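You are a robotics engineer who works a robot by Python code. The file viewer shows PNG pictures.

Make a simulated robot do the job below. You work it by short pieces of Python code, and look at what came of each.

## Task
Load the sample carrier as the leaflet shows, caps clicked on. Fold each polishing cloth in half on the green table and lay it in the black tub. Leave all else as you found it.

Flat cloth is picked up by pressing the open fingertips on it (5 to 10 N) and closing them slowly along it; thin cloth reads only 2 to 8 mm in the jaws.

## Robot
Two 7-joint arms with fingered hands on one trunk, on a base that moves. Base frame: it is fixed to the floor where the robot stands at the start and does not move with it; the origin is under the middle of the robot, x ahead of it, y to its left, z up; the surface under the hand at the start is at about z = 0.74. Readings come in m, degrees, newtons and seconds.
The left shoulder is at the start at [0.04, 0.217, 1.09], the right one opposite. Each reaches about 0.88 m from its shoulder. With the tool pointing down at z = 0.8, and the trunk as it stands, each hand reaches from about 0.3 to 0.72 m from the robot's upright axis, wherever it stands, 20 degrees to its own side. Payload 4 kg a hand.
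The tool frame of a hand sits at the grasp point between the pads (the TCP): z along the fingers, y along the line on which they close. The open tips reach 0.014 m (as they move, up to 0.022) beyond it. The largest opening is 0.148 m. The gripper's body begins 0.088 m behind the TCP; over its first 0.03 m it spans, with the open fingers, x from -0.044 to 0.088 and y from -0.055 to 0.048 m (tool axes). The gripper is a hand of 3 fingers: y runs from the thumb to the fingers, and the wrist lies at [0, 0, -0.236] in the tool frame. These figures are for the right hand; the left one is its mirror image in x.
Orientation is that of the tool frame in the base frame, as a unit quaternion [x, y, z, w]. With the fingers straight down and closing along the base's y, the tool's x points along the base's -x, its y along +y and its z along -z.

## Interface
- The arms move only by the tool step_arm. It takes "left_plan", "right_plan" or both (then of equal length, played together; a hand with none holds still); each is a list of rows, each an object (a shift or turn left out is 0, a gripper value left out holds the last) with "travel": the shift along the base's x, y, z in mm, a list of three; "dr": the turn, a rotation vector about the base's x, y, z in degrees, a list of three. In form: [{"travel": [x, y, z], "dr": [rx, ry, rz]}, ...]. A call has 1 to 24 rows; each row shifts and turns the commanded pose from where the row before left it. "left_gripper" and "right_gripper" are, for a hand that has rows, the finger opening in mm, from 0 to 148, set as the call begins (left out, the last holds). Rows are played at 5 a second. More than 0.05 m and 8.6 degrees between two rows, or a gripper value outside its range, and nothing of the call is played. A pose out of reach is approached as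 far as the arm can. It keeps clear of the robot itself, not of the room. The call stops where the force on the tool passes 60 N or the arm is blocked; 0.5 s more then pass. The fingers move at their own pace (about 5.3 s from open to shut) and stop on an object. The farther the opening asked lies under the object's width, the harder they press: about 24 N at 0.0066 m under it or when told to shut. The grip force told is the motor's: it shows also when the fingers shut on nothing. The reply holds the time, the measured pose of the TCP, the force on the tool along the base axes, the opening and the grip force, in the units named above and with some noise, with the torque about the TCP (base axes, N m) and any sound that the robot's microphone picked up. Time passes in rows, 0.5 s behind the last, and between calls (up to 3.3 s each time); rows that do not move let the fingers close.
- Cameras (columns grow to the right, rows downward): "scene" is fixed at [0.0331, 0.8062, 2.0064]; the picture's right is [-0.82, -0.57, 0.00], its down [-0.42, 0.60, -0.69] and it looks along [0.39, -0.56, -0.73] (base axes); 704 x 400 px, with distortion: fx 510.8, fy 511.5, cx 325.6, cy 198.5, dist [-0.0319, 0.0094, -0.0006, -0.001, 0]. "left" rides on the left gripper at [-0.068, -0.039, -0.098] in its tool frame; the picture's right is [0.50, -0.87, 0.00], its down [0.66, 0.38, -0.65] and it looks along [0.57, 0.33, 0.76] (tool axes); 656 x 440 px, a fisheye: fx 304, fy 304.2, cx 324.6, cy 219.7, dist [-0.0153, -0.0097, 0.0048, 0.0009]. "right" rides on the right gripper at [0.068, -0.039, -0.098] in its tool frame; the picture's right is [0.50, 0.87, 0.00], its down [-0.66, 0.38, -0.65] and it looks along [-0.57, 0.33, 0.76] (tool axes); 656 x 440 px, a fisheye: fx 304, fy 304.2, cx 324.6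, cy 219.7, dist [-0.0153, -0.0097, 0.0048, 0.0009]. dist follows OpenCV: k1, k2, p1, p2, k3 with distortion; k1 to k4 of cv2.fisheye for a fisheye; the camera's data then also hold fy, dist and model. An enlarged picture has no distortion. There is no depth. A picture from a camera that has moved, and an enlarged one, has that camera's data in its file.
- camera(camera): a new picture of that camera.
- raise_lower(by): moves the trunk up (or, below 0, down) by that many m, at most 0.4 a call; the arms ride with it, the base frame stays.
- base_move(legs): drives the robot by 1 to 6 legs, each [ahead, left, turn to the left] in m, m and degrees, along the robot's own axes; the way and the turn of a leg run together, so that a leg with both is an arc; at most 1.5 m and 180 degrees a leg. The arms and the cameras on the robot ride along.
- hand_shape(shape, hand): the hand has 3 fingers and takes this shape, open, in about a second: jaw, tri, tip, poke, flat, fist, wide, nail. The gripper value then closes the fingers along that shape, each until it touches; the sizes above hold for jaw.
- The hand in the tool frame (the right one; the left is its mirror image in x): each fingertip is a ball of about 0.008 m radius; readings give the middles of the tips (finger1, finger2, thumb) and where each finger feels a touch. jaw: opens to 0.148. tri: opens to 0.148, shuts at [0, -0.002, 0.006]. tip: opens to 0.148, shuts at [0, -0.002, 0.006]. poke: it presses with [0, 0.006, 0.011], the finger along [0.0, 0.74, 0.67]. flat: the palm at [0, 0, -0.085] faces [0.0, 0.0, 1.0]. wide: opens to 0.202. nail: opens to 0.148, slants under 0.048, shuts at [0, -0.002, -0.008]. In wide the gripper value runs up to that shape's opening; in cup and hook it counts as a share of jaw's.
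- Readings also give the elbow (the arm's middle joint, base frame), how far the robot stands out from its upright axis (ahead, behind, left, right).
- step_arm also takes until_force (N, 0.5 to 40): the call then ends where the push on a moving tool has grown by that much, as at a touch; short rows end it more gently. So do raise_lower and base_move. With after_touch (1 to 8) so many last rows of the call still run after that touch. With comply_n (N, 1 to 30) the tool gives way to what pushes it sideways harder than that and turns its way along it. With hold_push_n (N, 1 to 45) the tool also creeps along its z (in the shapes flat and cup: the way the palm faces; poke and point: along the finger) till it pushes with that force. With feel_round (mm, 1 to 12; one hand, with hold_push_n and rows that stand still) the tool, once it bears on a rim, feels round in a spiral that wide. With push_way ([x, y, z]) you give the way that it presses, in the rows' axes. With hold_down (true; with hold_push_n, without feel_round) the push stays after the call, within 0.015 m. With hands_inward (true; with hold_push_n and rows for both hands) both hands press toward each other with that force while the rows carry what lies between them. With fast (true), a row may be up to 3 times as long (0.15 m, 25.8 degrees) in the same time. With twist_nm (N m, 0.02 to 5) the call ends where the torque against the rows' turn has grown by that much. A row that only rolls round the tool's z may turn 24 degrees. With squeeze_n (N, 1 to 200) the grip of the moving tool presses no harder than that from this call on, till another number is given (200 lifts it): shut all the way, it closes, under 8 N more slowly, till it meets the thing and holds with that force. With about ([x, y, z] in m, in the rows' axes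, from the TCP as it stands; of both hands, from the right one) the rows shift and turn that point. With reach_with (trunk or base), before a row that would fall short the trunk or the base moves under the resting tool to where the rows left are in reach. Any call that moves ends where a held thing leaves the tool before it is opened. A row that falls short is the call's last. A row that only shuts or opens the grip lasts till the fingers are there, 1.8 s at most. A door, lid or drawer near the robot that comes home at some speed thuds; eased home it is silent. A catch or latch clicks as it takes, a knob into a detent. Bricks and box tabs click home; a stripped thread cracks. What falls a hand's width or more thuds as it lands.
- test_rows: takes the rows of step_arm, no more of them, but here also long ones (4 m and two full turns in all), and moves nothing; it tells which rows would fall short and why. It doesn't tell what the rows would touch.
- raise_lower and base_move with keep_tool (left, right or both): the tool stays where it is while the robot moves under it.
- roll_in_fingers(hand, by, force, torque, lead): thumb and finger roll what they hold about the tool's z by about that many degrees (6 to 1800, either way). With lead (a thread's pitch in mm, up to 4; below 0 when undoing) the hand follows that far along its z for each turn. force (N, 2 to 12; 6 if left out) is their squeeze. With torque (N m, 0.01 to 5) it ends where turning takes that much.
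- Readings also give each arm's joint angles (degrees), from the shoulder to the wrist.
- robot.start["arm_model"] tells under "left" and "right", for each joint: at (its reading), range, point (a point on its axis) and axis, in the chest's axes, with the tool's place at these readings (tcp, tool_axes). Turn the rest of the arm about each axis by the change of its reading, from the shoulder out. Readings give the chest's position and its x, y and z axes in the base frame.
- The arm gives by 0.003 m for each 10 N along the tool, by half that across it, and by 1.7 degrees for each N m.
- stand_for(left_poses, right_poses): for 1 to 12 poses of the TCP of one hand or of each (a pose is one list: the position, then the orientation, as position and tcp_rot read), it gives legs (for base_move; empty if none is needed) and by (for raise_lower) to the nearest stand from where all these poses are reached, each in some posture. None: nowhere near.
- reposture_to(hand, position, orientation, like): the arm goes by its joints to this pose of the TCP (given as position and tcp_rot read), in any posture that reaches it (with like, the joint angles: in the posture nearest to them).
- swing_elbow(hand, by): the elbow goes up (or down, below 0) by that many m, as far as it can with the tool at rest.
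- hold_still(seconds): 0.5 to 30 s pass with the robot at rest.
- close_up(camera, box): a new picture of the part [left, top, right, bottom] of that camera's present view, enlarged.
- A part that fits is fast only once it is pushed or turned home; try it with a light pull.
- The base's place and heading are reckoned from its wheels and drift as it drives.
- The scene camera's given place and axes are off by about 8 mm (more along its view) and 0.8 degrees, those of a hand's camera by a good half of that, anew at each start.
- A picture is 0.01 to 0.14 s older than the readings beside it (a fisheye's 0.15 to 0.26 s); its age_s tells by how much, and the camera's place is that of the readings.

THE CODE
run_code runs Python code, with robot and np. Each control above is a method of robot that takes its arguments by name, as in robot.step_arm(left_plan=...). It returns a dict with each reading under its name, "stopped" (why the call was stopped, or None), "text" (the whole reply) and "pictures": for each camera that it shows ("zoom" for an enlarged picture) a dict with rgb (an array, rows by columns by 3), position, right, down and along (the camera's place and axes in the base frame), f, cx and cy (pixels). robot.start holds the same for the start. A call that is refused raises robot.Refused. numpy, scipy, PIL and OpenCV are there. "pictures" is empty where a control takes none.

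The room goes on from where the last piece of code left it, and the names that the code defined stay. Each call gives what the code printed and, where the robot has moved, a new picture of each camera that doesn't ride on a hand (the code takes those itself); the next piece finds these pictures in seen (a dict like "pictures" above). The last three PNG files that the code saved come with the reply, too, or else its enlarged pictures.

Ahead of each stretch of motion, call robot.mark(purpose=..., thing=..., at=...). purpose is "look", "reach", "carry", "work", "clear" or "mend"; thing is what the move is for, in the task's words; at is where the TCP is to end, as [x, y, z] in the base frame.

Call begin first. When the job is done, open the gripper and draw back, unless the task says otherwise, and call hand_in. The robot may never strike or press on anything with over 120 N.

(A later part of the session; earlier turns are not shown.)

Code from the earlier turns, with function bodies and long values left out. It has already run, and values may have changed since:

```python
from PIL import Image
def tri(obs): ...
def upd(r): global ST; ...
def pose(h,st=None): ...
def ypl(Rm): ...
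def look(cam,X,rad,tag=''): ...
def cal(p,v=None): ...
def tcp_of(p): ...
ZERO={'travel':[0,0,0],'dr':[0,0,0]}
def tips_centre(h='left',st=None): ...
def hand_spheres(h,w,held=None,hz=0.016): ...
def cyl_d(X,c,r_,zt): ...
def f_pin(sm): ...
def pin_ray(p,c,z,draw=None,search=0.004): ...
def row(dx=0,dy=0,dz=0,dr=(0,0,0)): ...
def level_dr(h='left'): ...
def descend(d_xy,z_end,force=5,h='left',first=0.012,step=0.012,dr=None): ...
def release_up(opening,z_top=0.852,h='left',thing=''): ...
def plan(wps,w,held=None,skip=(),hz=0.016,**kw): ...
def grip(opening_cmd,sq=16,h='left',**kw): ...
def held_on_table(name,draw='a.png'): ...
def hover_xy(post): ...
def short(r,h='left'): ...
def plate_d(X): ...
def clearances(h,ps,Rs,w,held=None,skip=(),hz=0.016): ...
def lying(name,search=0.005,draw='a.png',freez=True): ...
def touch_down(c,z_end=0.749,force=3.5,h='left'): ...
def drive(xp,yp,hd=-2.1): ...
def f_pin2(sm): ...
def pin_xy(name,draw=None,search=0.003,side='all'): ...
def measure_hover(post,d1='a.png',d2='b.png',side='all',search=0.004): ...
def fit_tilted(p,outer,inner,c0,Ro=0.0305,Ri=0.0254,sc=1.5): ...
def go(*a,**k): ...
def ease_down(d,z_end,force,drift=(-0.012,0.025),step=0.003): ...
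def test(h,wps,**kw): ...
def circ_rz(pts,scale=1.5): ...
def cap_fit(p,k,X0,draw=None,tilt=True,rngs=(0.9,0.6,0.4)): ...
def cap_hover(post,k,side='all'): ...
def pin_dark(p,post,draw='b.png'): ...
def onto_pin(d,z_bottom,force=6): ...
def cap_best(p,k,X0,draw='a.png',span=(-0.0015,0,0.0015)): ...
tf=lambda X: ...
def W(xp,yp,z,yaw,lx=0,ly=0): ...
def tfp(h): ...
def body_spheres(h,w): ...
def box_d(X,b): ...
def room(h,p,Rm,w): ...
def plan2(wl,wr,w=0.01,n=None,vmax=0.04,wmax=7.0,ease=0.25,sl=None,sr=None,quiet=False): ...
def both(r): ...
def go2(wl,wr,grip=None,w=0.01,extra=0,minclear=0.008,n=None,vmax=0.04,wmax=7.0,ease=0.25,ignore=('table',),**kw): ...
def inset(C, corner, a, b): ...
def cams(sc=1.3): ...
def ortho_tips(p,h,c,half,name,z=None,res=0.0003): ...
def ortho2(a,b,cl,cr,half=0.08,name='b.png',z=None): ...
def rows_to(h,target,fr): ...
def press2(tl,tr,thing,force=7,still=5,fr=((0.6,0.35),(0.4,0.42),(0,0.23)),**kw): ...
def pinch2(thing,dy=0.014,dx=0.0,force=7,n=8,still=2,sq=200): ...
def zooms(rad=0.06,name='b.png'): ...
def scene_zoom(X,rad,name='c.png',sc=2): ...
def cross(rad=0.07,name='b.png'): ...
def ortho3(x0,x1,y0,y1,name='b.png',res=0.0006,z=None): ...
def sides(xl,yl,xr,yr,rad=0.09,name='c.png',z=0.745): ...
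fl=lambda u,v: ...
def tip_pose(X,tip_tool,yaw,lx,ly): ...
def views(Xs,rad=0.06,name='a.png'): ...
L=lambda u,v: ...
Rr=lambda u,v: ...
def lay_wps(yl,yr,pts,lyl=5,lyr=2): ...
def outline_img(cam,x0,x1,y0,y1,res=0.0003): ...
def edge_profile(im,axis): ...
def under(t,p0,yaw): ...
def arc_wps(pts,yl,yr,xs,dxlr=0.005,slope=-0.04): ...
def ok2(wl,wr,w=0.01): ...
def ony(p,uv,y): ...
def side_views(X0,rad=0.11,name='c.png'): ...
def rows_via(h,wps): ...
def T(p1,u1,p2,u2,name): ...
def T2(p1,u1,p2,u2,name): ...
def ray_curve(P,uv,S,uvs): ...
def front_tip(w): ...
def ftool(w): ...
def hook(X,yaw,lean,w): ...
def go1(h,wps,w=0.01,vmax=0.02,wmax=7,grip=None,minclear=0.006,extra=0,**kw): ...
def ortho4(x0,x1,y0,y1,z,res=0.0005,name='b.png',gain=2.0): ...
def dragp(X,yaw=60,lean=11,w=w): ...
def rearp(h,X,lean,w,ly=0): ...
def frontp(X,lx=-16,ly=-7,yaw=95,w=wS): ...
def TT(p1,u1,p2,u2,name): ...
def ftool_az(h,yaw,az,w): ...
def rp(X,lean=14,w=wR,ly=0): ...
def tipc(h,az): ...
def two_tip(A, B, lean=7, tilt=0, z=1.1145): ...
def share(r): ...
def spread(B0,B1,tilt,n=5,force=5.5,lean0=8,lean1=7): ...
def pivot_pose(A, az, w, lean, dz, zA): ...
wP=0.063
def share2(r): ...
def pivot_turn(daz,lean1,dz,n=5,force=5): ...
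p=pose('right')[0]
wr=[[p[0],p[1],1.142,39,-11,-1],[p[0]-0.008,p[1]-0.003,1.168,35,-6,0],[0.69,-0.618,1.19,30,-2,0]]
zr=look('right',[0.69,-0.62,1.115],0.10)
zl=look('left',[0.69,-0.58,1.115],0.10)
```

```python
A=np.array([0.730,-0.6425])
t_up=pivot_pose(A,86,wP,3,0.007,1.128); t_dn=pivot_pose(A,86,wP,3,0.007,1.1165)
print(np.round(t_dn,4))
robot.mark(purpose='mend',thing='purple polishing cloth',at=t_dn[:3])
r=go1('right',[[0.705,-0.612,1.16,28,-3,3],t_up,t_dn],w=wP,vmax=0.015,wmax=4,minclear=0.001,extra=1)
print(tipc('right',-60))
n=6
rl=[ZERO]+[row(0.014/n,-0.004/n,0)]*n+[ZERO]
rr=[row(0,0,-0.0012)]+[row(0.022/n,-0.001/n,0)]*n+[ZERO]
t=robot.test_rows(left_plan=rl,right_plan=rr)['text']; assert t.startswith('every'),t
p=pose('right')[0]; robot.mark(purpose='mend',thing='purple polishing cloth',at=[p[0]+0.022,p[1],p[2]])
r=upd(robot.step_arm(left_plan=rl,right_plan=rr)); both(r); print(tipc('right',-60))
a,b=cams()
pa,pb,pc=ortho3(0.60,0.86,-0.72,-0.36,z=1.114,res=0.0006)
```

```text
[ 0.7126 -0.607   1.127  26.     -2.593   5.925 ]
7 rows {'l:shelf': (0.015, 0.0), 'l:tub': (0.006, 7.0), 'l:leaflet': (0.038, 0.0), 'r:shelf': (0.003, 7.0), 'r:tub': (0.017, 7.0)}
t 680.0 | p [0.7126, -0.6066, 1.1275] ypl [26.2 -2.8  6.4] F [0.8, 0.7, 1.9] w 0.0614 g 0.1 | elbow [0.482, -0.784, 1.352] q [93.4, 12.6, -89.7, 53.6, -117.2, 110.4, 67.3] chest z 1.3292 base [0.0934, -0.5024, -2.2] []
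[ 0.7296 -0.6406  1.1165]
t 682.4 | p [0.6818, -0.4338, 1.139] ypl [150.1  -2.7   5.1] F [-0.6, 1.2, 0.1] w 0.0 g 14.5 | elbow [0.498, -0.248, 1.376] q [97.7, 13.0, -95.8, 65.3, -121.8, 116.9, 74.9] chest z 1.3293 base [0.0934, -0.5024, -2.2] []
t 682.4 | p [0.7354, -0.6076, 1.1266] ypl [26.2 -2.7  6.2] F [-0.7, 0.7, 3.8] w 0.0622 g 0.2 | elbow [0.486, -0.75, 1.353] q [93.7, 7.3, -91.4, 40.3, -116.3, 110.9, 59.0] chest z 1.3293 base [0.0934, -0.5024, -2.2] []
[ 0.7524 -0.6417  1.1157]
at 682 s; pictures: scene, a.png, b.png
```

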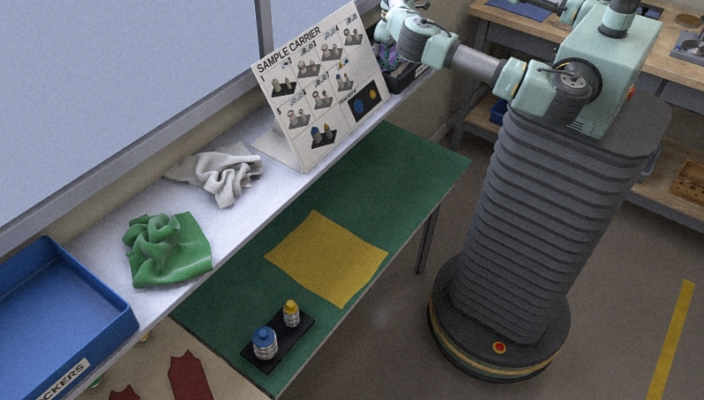

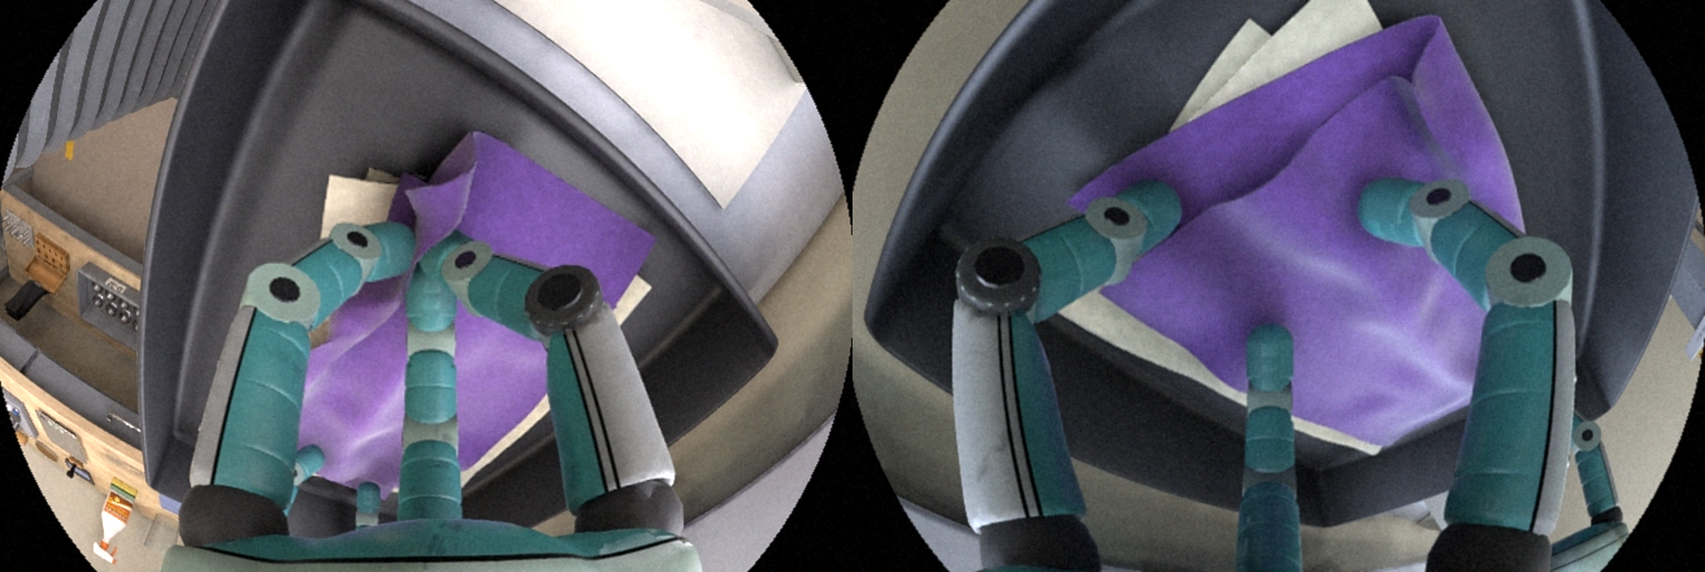

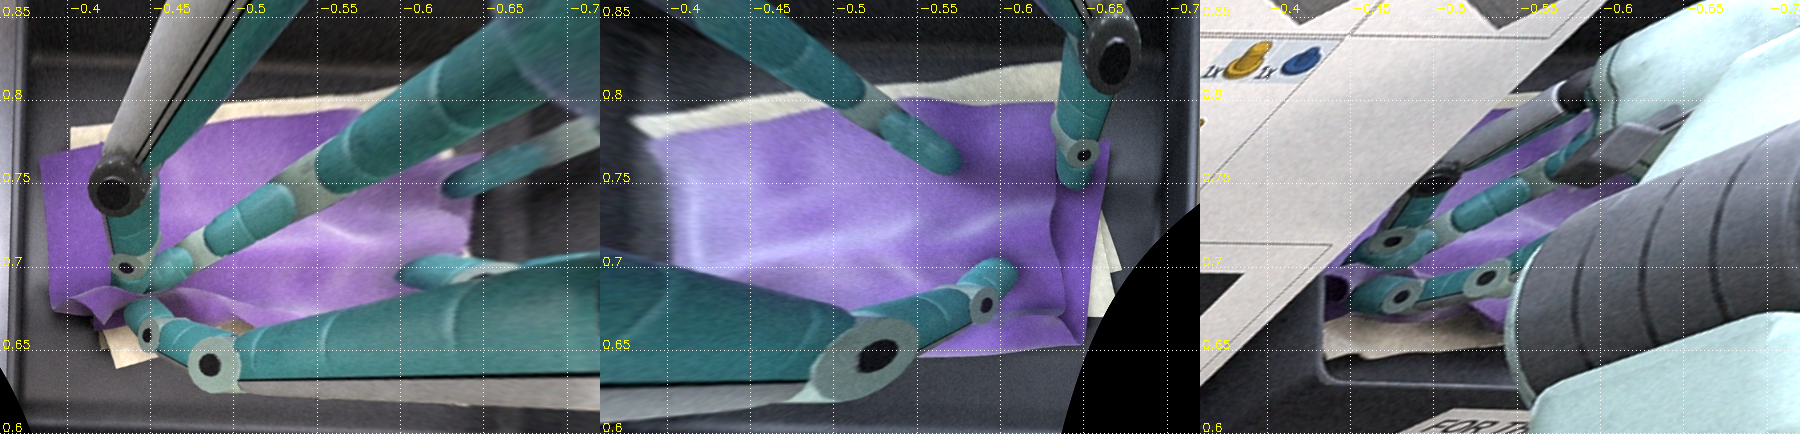

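```python
p=pose('right')[0]; pl=pose('left')[0]; ol=ypl(pose('left')[1])
wr=[[p[0]-0.002,p[1],1.142,26.5,-2,5],[0.705,-0.602,1.156,28,1,2],[0.678,-0.599,1.146,28,4,0],[0.675,-0.599,1.134,28,4.5,0]]
wl=[[pl[0]-0.012,pl[1],pl[2],*ol]]
robot.mark(purpose='mend',thing='purple polishing cloth',at=wr[-1][:3])
r=go2(wl,wr,w=0.056,vmax=0.012,wmax=4,minclear=0.001,extra=1,right_gripper=56)
a,b=cams()
ortho2(a,b,[0.69,-0.44],[0.68,-0.60],z=1.112)
```

```text
11 rows {'l:shelf': (0.015, 0.0), 'l:tub': (0.008, 11.0), 'l:leaflet': (0.031, 0.0), 'r:shelf': (0.002, 0.0), 'r:tub': (0.008, 11.0), 'hands': (0.03, 10.0)}
t 685.1 | p [0.6702, -0.4341, 1.1387] ypl [150.1  -2.6   5.2] F [0.2, 1.1, 0.7] w 0.0 g 14.2 | elbow [0.497, -0.238, 1.375] q [97.6, 14.4, -95.2, 69.7, -122.0, 117.0, 77.8] chest z 1.3292 base [0.0934, -0.5024, -2.2] []
t 685.1 | p [0.6736, -0.5996, 1.1329] ypl [28.   4.5 -0.1] F [0.3, 0.5, 0.3] w 0.0562 g 0.0 | elbow [0.473, -0.817, 1.361] q [95.1, 17.9, -90.9, 77.5, -124.2, 108.4, 84.8] chest z 1.3292 base [0.0934, -0.5024, -2.2] []
at 686 s; pictures: scene, a.png, b.png
```

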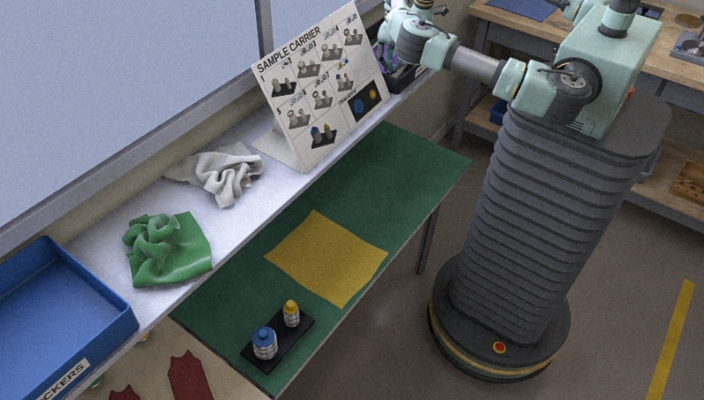

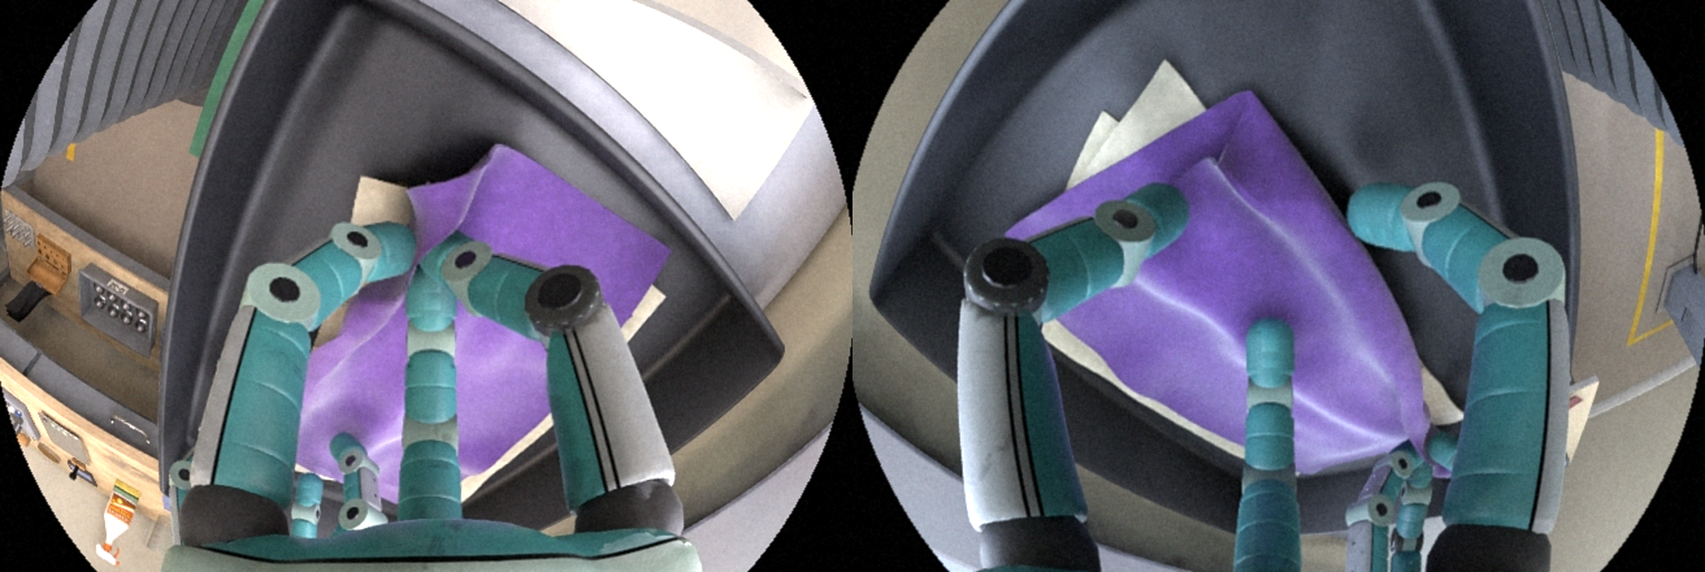

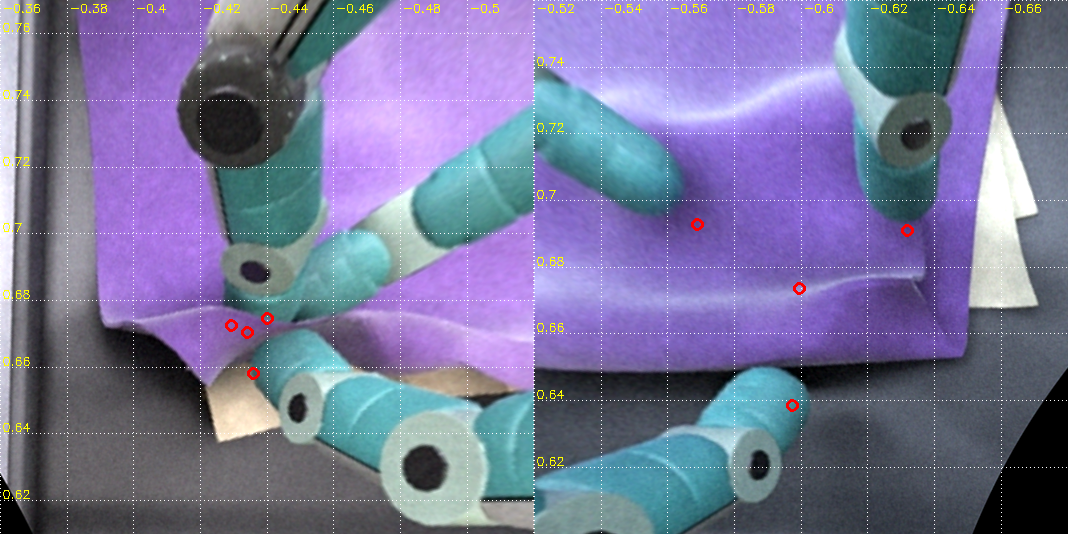

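```python
robot.mark(purpose='mend',thing='purple polishing cloth',at=[0.662,-0.599,1.124])
r=upd(robot.step_arm(right_plan=rows_via('right',[[0.6725,-0.599,1.128,28,5,0],[0.672,-0.599,1.1228,28,5,0]])+[ZERO])); short(r,'right')
print([tipc('right',az).round(4) for az in (-60,180,60)])
rows=[row(-0.011/8,0,0.0012/8)]*8+[ZERO]*4
r=upd(robot.step_arm(right_plan=rows,right_gripper=0,squeeze_n=14)); short(r,'right')
print([tipc('right',az).round(4) for az in (-60,180,60)])
a,b=cams()
zr=look('right',pose('right')[0]+[0,0,-0.008],0.06)
Image.fromarray(np.clip(zr['rgb']*1.5,0,255).astype(np.uint8)).save('c.png')
```

```text
t 687.0 | p [0.6719, -0.5986, 1.123] ypl [28.2  4.8  0.1] F [0.3, 1.1, 0.3] w 0.0562 g 0.0 | elbow [0.473, -0.82, 1.354] q [93.9, 18.4, -90.7, 78.7, -124.8, 107.2, 86.1] chest z 1.3292 base [0.0934, -0.5024, -2.2] []
[array([ 0.6891, -0.6311,  1.1179]), array([ 0.6367, -0.5967,  1.1144]), array([ 0.6908, -0.5681,  1.119 ])]
t 690.1 | p [0.6613, -0.5984, 1.1247] ypl [28.   4.9  0.3] F [1.1, 1.0, 1.6] w 0.0 g 10.3 | elbow [0.471, -0.826, 1.355] q [94.0, 19.4, -90.5, 82.0, -125.1, 107.6, 88.1] chest z 1.3292 base [0.0934, -0.5024, -2.2] []
[array([ 0.6642, -0.6025,  1.1177]), array([ 0.647 , -0.5974,  1.1155]), array([ 0.6659, -0.5924,  1.1164])]
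at 690 s; pictures: scene, a.png, c.png
```

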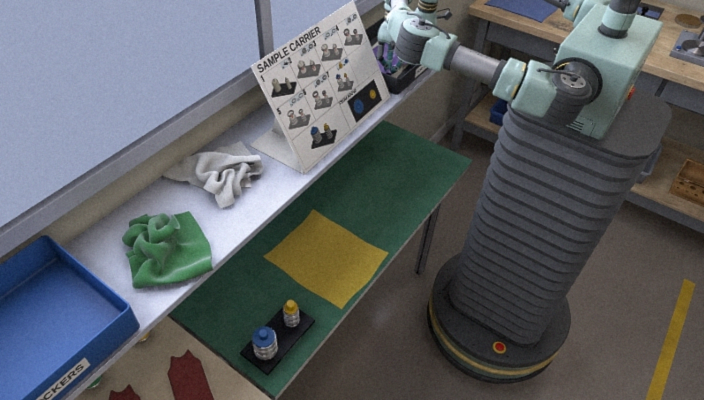

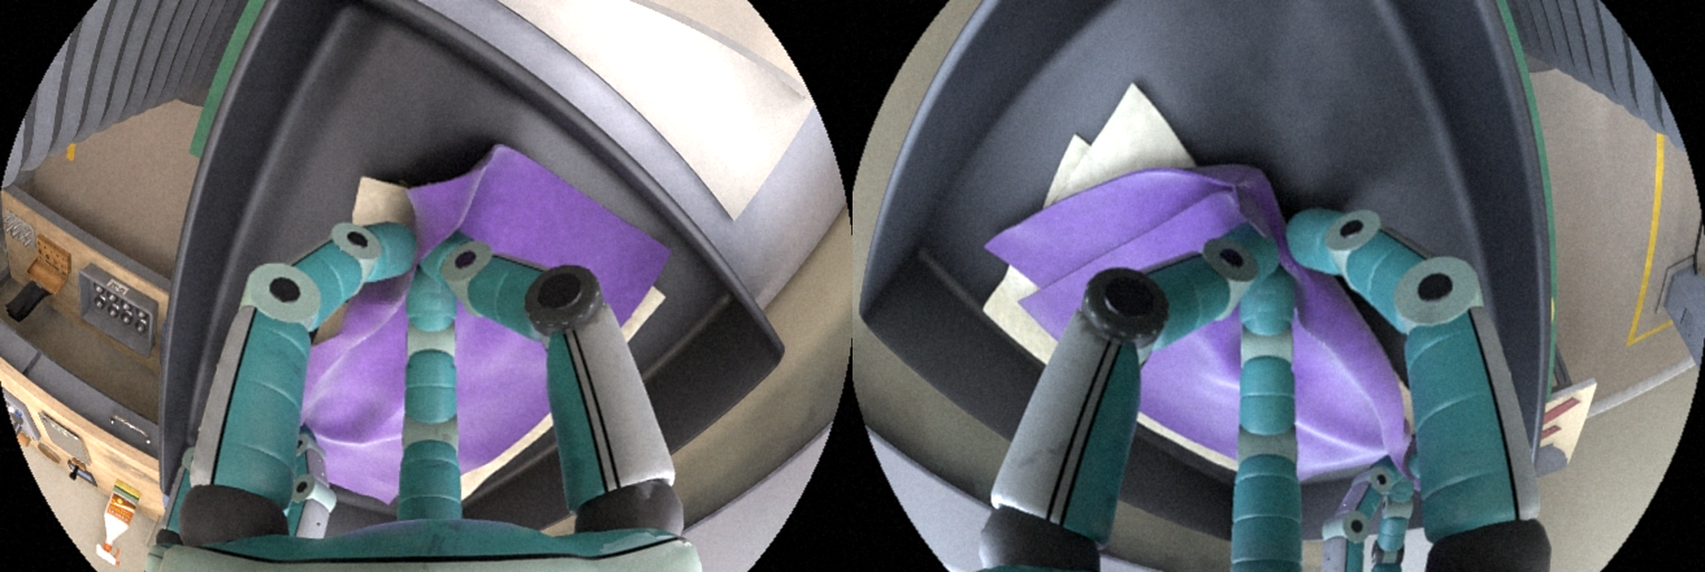

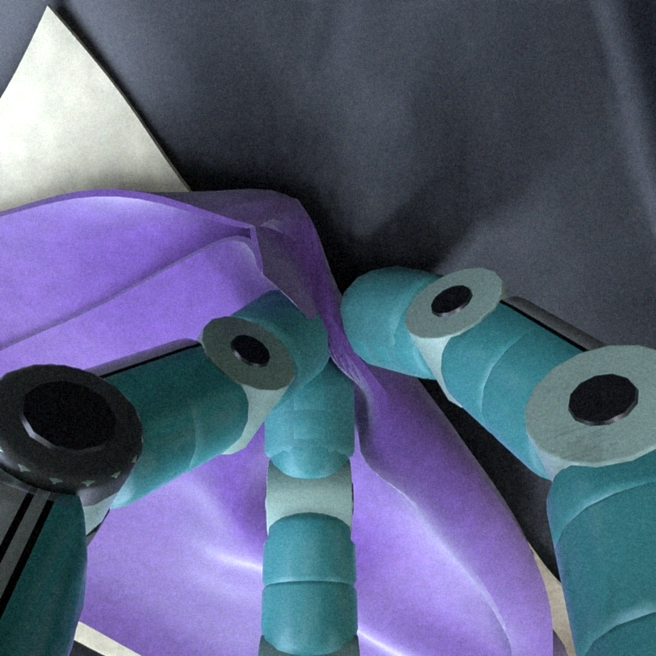

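```python
print(tfp('left'),tfp('right'))
pts=[(0.692,1.16,0,1),(0.718,1.205,8,1),(0.76,1.243,18,1),(0.805,1.268,25,1),(0.828,1.276,27,1)]
ys=[(-0.410,-0.575),(-0.412,-0.578),(-0.416,-0.583),(-0.421,-0.588),(-0.422,-0.589)]
wl=[W(x,y[0],z,150,ln,5) for (x,z,ln,k),y in zip(pts,ys)]; wr=[W(x,y[1],z,30,max(ln,5),2) for (x,z,ln,k),y in zip(pts,ys)]
robot.mark(purpose='mend',thing='purple polishing cloth',at=wl[-1][:3])
r=go2(wl,wr,vmax=0.016,wmax=3.5,minclear=0.001,extra=2)
a,b=cams()
pz=scene_zoom([0.76,-0.53,1.16],0.2)
```

```text
[ 0.6856 -0.409   1.1387] [ 0.6828 -0.5738  1.1247]
19 rows {'l:shelf': (0.017, 0.0), 'l:wall': (0.033, 19.0), 'l:tub': (0.018, 0.0), 'l:leaflet': (0.029, 19.0), 'r:shelf': (0.004, 0.0), 'r:wall': (0.033, 19.0), 'r:tub': (-0.005, 0.0), 'hands': (0.031, 0.0)}
Traceback (most recent call last):
  File "code275", line 6, in <module>
    r=go2(wl,wr,vmax=0.016,wmax=3.5,minclear=0.001,extra=2)
  File "code112", line 40, in go2
    bad={k:v for k,v in c.items() if v[0]<minclear and k.split(':')[-1] not in ignore}; assert not bad,bad
                                                                                               ^^^^^^^
AssertionError: {'r:tub': (-0.005, 0.0)}
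at 690 s; pictures: none, as the robot has not moved
```

```python
r=go2(wl,wr,vmax=0.016,wmax=3.5,minclear=-0.006,extra=2)
a,b=cams()
pz=scene_zoom([0.76,-0.53,1.16],0.2)
```

```text
19 rows {'l:shelf': (0.017, 0.0), 'l:wall': (0.033, 19.0), 'l:tub': (0.018, 0.0), 'l:leaflet': (0.029, 19.0), 'r:shelf': (0.004, 0.0), 'r:wall': (0.033, 19.0), 'r:tub': (-0.005, 0.0), 'hands': (0.031, 0.0)}
t 694.8 | p [0.8124, -0.4523, 1.2762] ypl [150.1  26.8   5. ] F [-0.2, 1.3, 0.2] w 0.0 g 13.6 | elbow [0.488, -0.295, 1.435] q [106.9, 5.4, -93.0, 48.8, -130.9, 101.8, 73.7] chest z 1.3292 base [0.0934, -0.5024, -2.2] []
t 694.8 | p [0.8063, -0.6194, 1.2753] ypl [30.2 27.2  1.8] F [-0.5, 1.7, -2.7] w 0.0 g 13.6 | elbow [0.47, -0.785, 1.424] q [104.8, 12.8, -87.7, 55.5, -127.3, 96.9, 71.9] chest z 1.3292 base [0.0934, -0.5024, -2.2] []
at 697 s; pictures: scene, a.png, c.png
```

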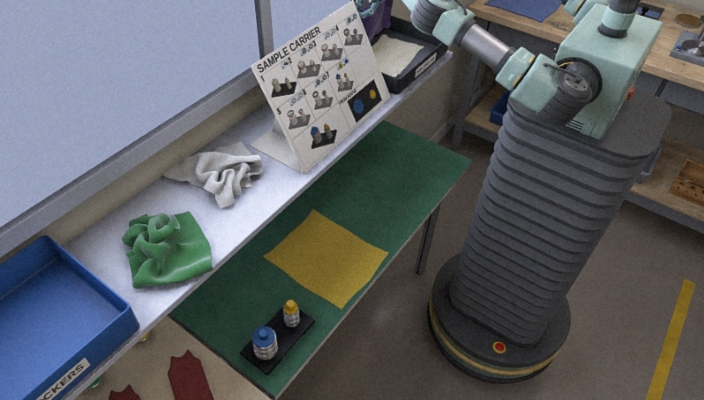

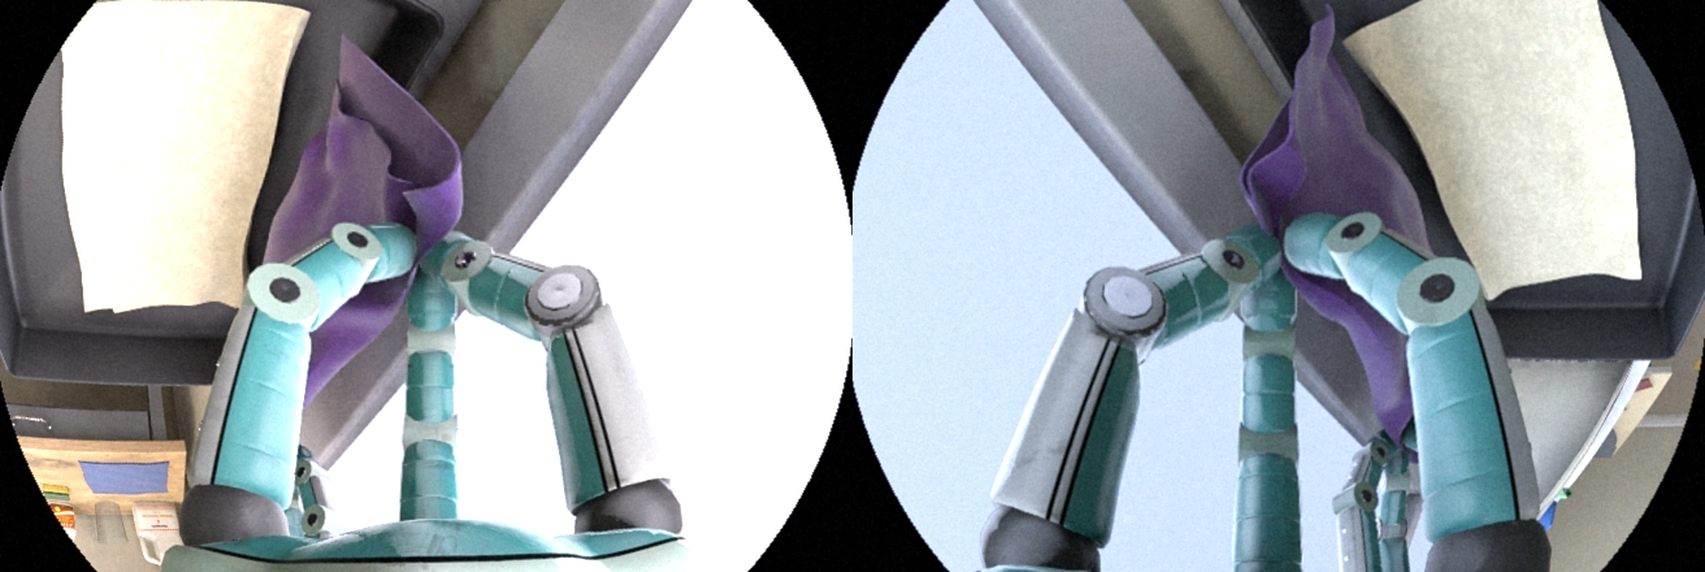

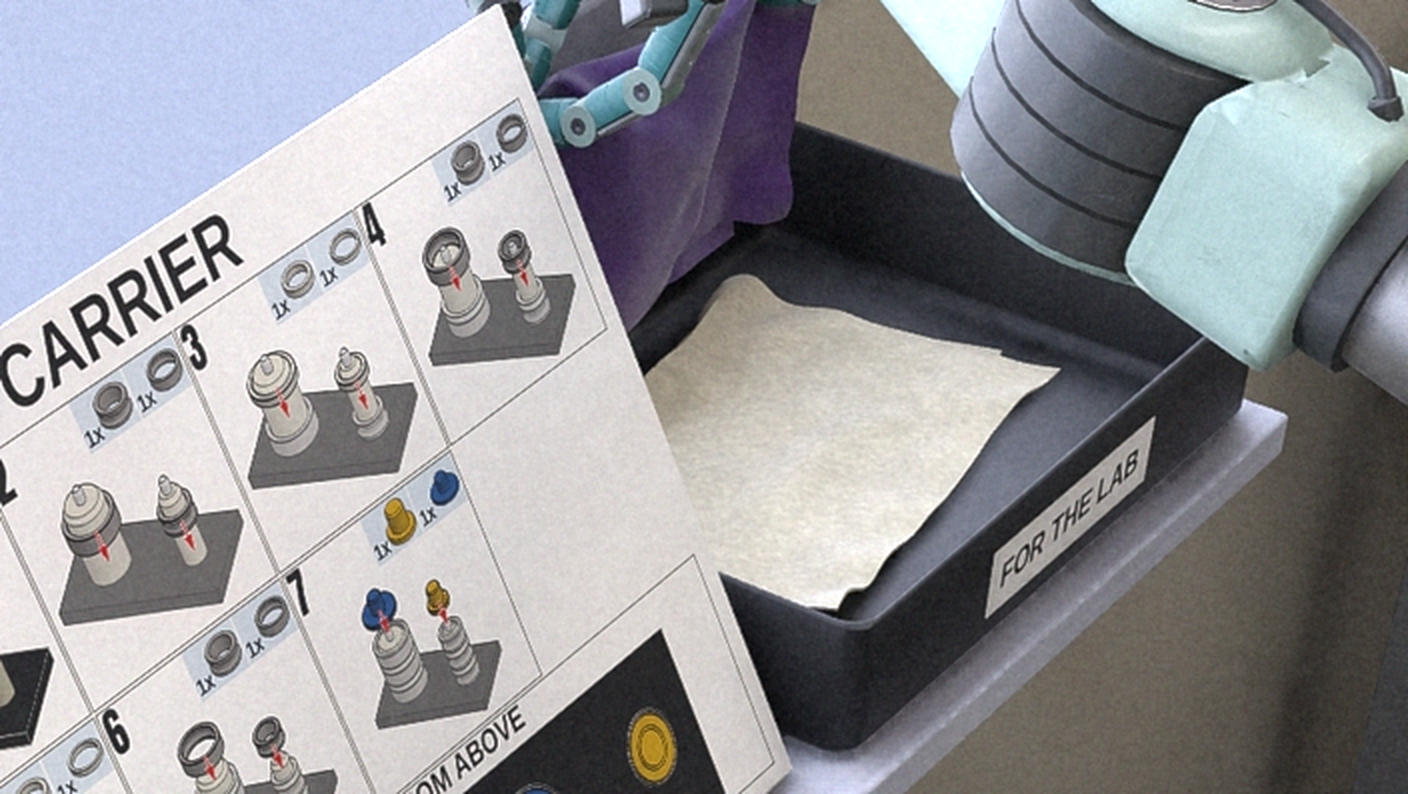

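```python
yl,yr=-0.422,-0.589
p2=[(0.826,1.254,27,1),(0.808,1.238,25,1),(0.775,1.228,21,1),(0.742,1.209,15,1),(0.714,1.178,7,1),(0.698,1.153,1,1),(0.689,1.137,-3,1)]
wl,wr=lay_wps(yl,yr,p2)
robot.mark(purpose='carry',thing='purple polishing cloth',at=wl[-1][:3])
r=go2(wl,wr,vmax=0.013,wmax=3.2,extra=1,ease=0.15)
a,b=cams()
pa,pb,pc=ortho3(0.60,0.86,-0.72,-0.36,z=1.114,res=0.0006)
```

```text
19 rows {'l:shelf': (0.016, 19.0), 'l:wall': (0.032, 0.0), 'l:tub': (0.018, 19.0), 'l:leaflet': (0.024, 3.0), 'r:shelf': (0.016, 19.0), 'r:wall': (0.033, 0.0), 'r:tub': (0.018, 19.0), 'hands': (0.032, 0.0)}
t 701.7 | p [0.6722, -0.4474, 1.1372] ypl [149.8  -2.5   5.2] F [0.8, 1.6, 0.9] w 0.0 g 14.0 | elbow [0.498, -0.251, 1.378] q [98.0, 12.4, -96.5, 67.8, -120.3, 115.5, 78.3] chest z 1.3295 base [0.0934, -0.5024, -2.2] []
t 701.7 | p [0.6662, -0.614, 1.1364] ypl [29.7 -3.   1.9] F [1.0, 0.3, 0.5] w 0.0 g 13.9 | elbow [0.473, -0.818, 1.364] q [95.5, 18.2, -91.4, 71.2, -118.7, 112.6, 74.5] chest z 1.3295 base [0.0934, -0.5024, -2.2] []
at 702 s; pictures: scene, a.png, b.png
```

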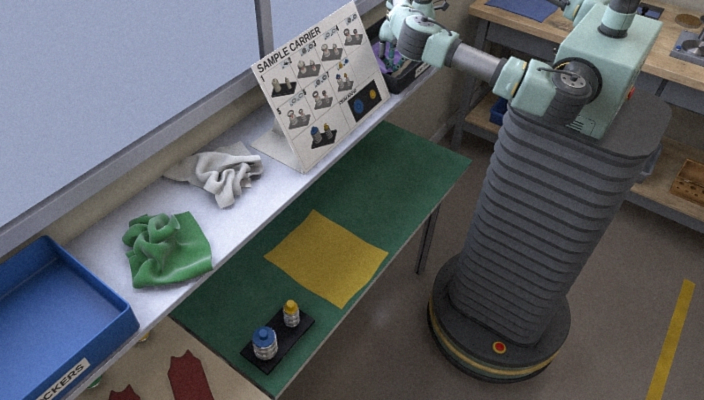

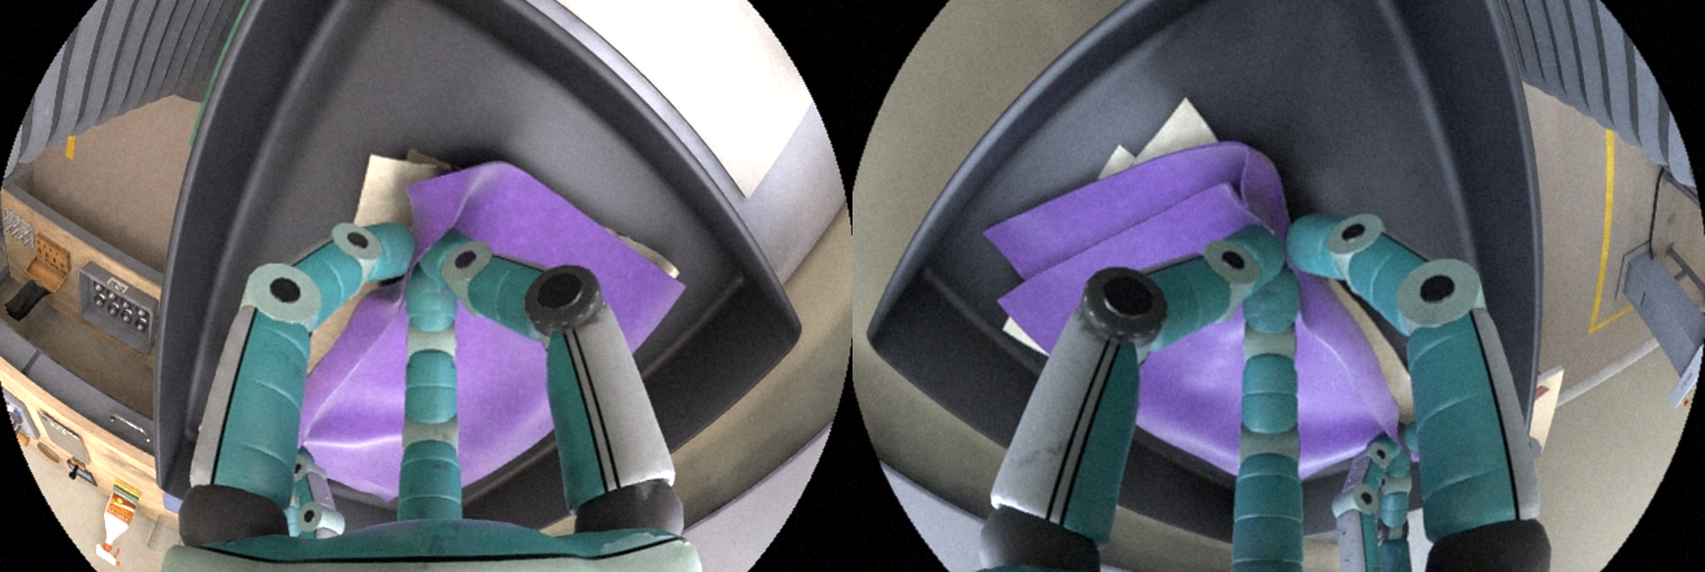

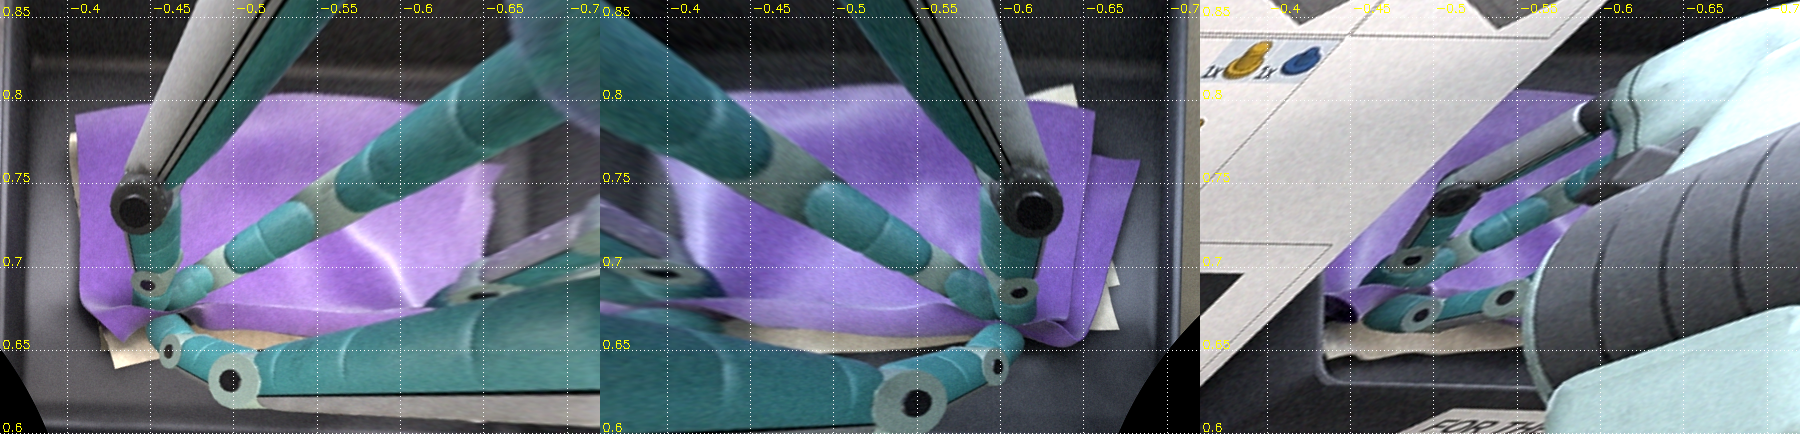

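```python
zr0=look('right',[0.775,-0.665,1.112],0.045)
p=pose('left')[0]
robot.mark(purpose='clear',thing='purple polishing cloth',at=[p[0],p[1],1.20])
rows=[ZERO]*4+[row(0.001,0,0.003)]
r=upd(robot.step_arm(left_plan=rows,right_plan=rows,left_gripper=38,right_gripper=38)); both(r)
wl,wr=lay_wps(yl,yr,[(0.692,1.165,-1,1),(0.690,1.205,3,0.8),(0.675,1.228,6,0.5)])
r=go2(wl,wr,w=0.038,vmax=0.02,wmax=4,minclear=0.005,extra=1)
a,b=cams()
pa,pb,pc=ortho3(0.60,0.86,-0.72,-0.36,z=1.114,res=0.0006)
zr1=look('right',[0.775,-0.665,1.112],0.045); zl1=look('left',[0.775,-0.665,1.112],0.045)
Image.fromarray(np.clip(np.concatenate([np.asarray(Image.fromarray(z_['rgb']).resize((600,600))) for z_ in (zr0,zr1,zl1)],1)*1.3,0,255).astype(np.uint8)).save('c.png'); print([z_['rgb'].shape for z_ in (zr0,zr1,zl1)])
```

```text
t 703.8 | p [0.6734, -0.4468, 1.14] ypl [149.8  -2.5   5.1] F [-0.6, 1.3, 0.7] w 0.0389 g 0.0 | elbow [0.498, -0.252, 1.38] q [98.3, 12.2, -96.5, 67.2, -120.1, 115.7, 77.8] chest z 1.3295 base [0.0934, -0.5024, -2.2] []
t 703.8 | p [0.6677, -0.6134, 1.1397] ypl [29.7 -3.1  2. ] F [0.4, 0.7, 0.0] w 0.0377 g 0.1 | elbow [0.473, -0.816, 1.366] q [95.8, 17.9, -91.5, 70.5, -118.5, 112.9, 74.0] chest z 1.3295 base [0.0934, -0.5024, -2.2] []
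7 rows {'l:shelf': (0.017, 0.0), 'l:tub': (0.016, 0.0), 'l:leaflet': (0.039, 5.5), 'r:shelf': (0.018, 0.0), 'r:tub': (0.017, 0.0), 'hands': (0.032, 0.0)}
t 705.8 | p [0.6593, -0.4466, 1.2285] ypl [150.1   5.7   2.5] F [-0.1, 0.9, 0.7] w 0.0389 g 0.0 | elbow [0.484, -0.22, 1.427] q [105.8, 17.2, -90.8, 79.0, -122.5, 118.7, 83.7] chest z 1.329 base [0.0934, -0.5024, -2.2] []
t 705.8 | p [0.6531, -0.6139, 1.2282] ypl [30.3  6.   1.1] F [0.0, 0.6, 0.0] w 0.0377 g 0.2 | elbow [0.456, -0.839, 1.42] q [104.8, 21.7, -89.0, 82.1, -120.2, 115.2, 80.4] chest z 1.329 base [0.0934, -0.5024, -2.2] []
[(656, 656, 3), (656, 656, 3), (656, 656, 3)]
at 706 s; pictures: scene, a.png, b.png, c.png
```

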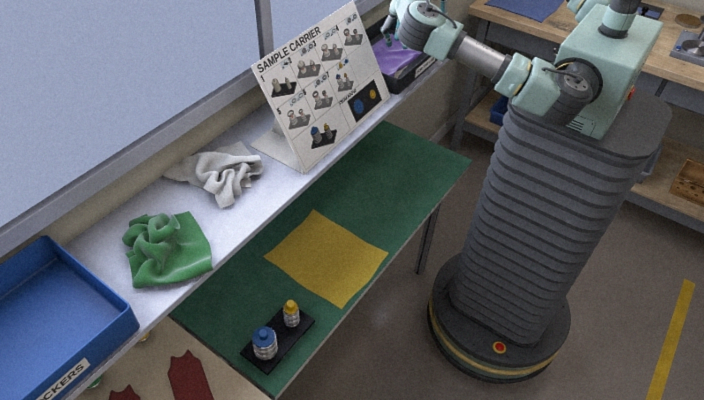

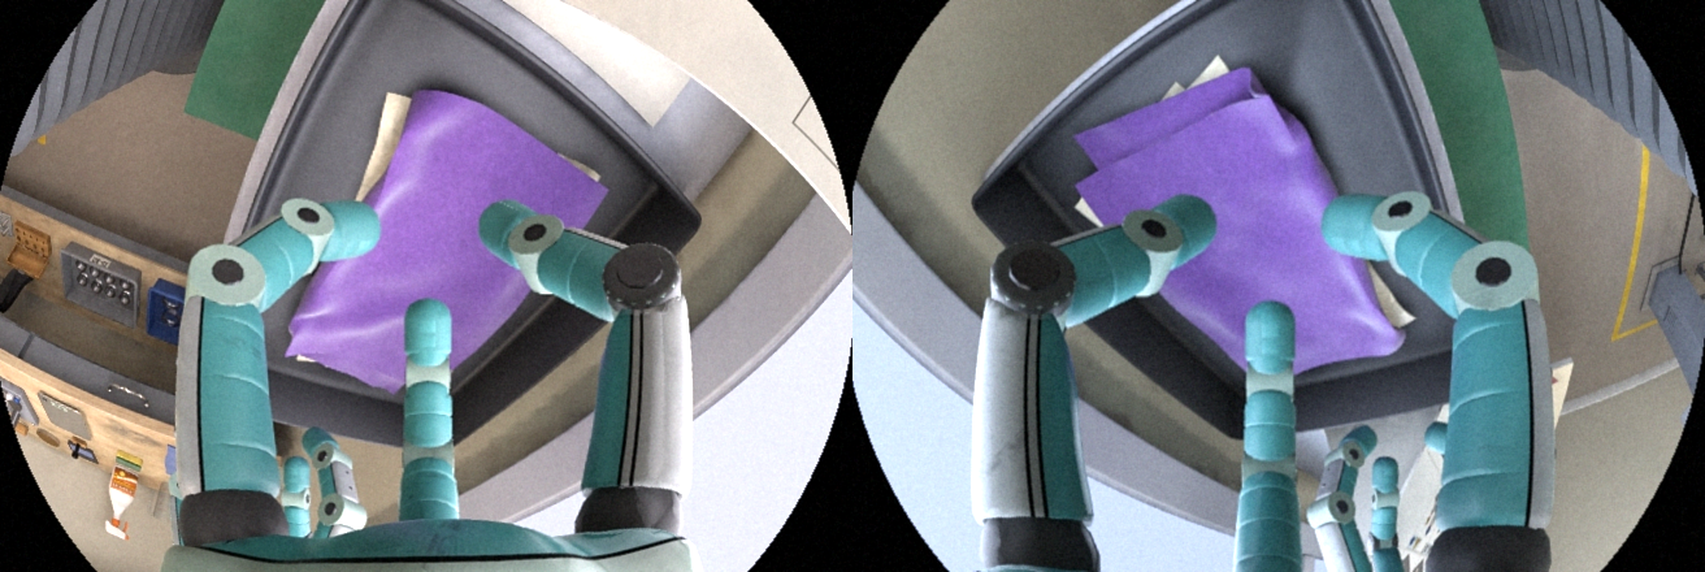

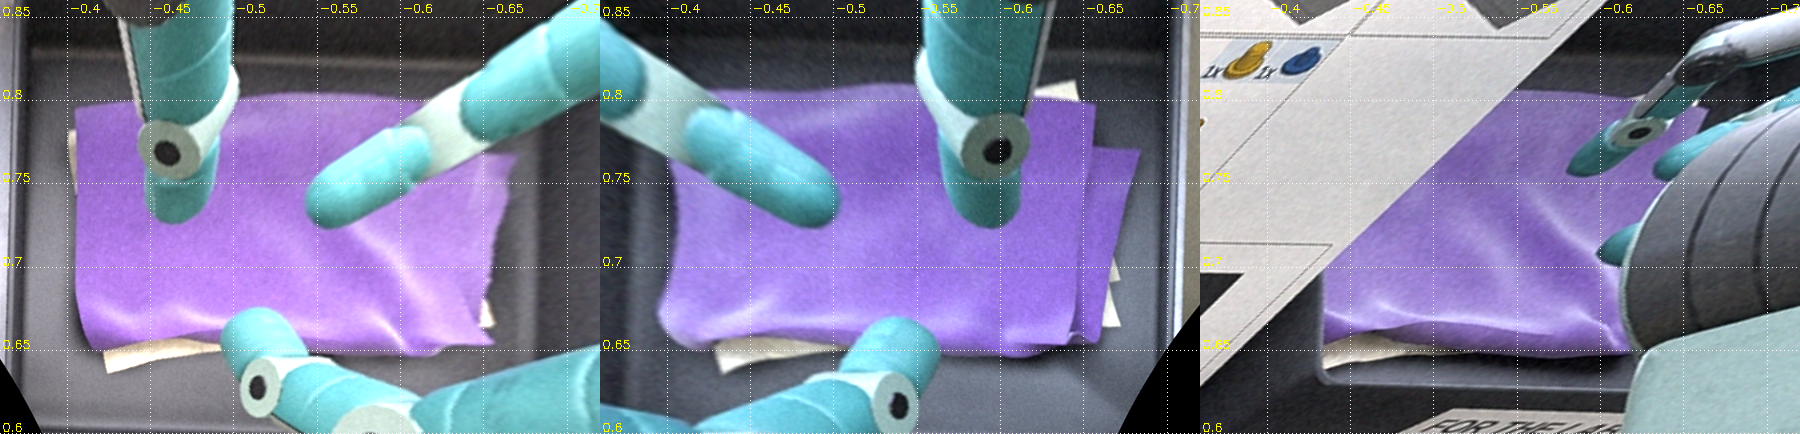

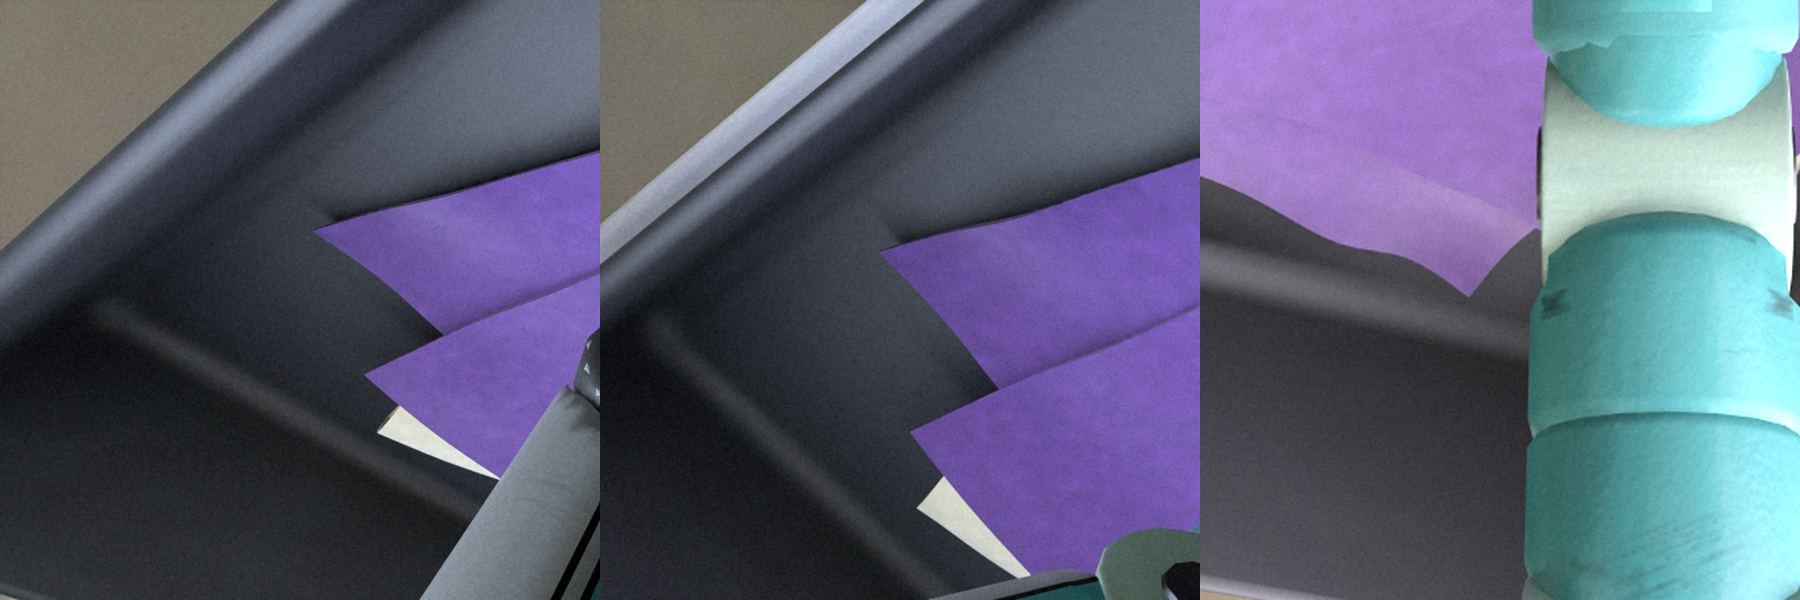

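```python
s=656/600
Xl,e=tri([(cal(zr0),(314*s,231*s)),(cal(zr1),(280*s,249*s)),(cal(zl1),(269*s,297*s))]); print('lower',Xl.round(4),np.round(e,4))
Xu,e=tri([(cal(zr0),(364*s,375*s)),(cal(zr1),(310*s,431*s))]); print('upper',Xu.round(4),np.round(e,4))
Xl2,e=tri([(cal(zr0),(314*s,231*s)),(cal(zr1),(280*s,249*s))]); print('lower2',Xl2.round(4),np.round(e,4))
print(np.linalg.norm(Xl-Xu),np.linalg.norm(Xl2-Xu))
```

```text
lower [ 0.7761 -0.6837  1.1048] [0.0012 0.0013 0.0003]
upper [ 0.8045 -0.655   1.1059] [0.0008 0.0008]
lower2 [ 0.7865 -0.6836  1.0938] [0.0003 0.0003]
0.04042322668890907 0.03585075428678205
at 706 s; pictures: none, as the robot has not moved
```

```python
wl=[W(0.60,-0.418,1.232,149,9,1),W(0.495,-0.412,1.215,148,11,0)]; wr=[W(0.60,-0.588,1.232,29,9,0),W(0.495,-0.586,1.215,28,11,0)]
robot.mark(purpose='clear',thing='purple polishing cloth',at=wl[-1][:3])
r=go2(wl,wr,w=0.048,grip=48,vmax=0.04,wmax=6)
pz=scene_zoom([0.73,-0.53,1.12],0.2)
a,b=cams()
```

```text
7 rows {'hands': (0.034, 0.0)}
t 707.8 | p [0.4791, -0.429, 1.2144] ypl [147.9  11.   -0. ] F [-0.5, 1.1, 0.9] w 0.0477 g 0.1 | elbow [0.469, -0.155, 1.409] q [102.7, 27.9, -79.1, 128.2, -123.8, 122.1, 118.9] chest z 1.329 base [0.0934, -0.5024, -2.2] []
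t 707.8 | p [0.4727, -0.6038, 1.2148] ypl [27.9 11.2 -0. ] F [0.3, 1.1, -0.5] w 0.0474 g 0.0 | elbow [0.441, -0.879, 1.411] q [103.0, 28.4, -79.4, 128.6, -123.2, 120.7, 119.7] chest z 1.329 base [0.0934, -0.5024, -2.2] []
at 708 s; pictures: scene, c.png, a.png
```

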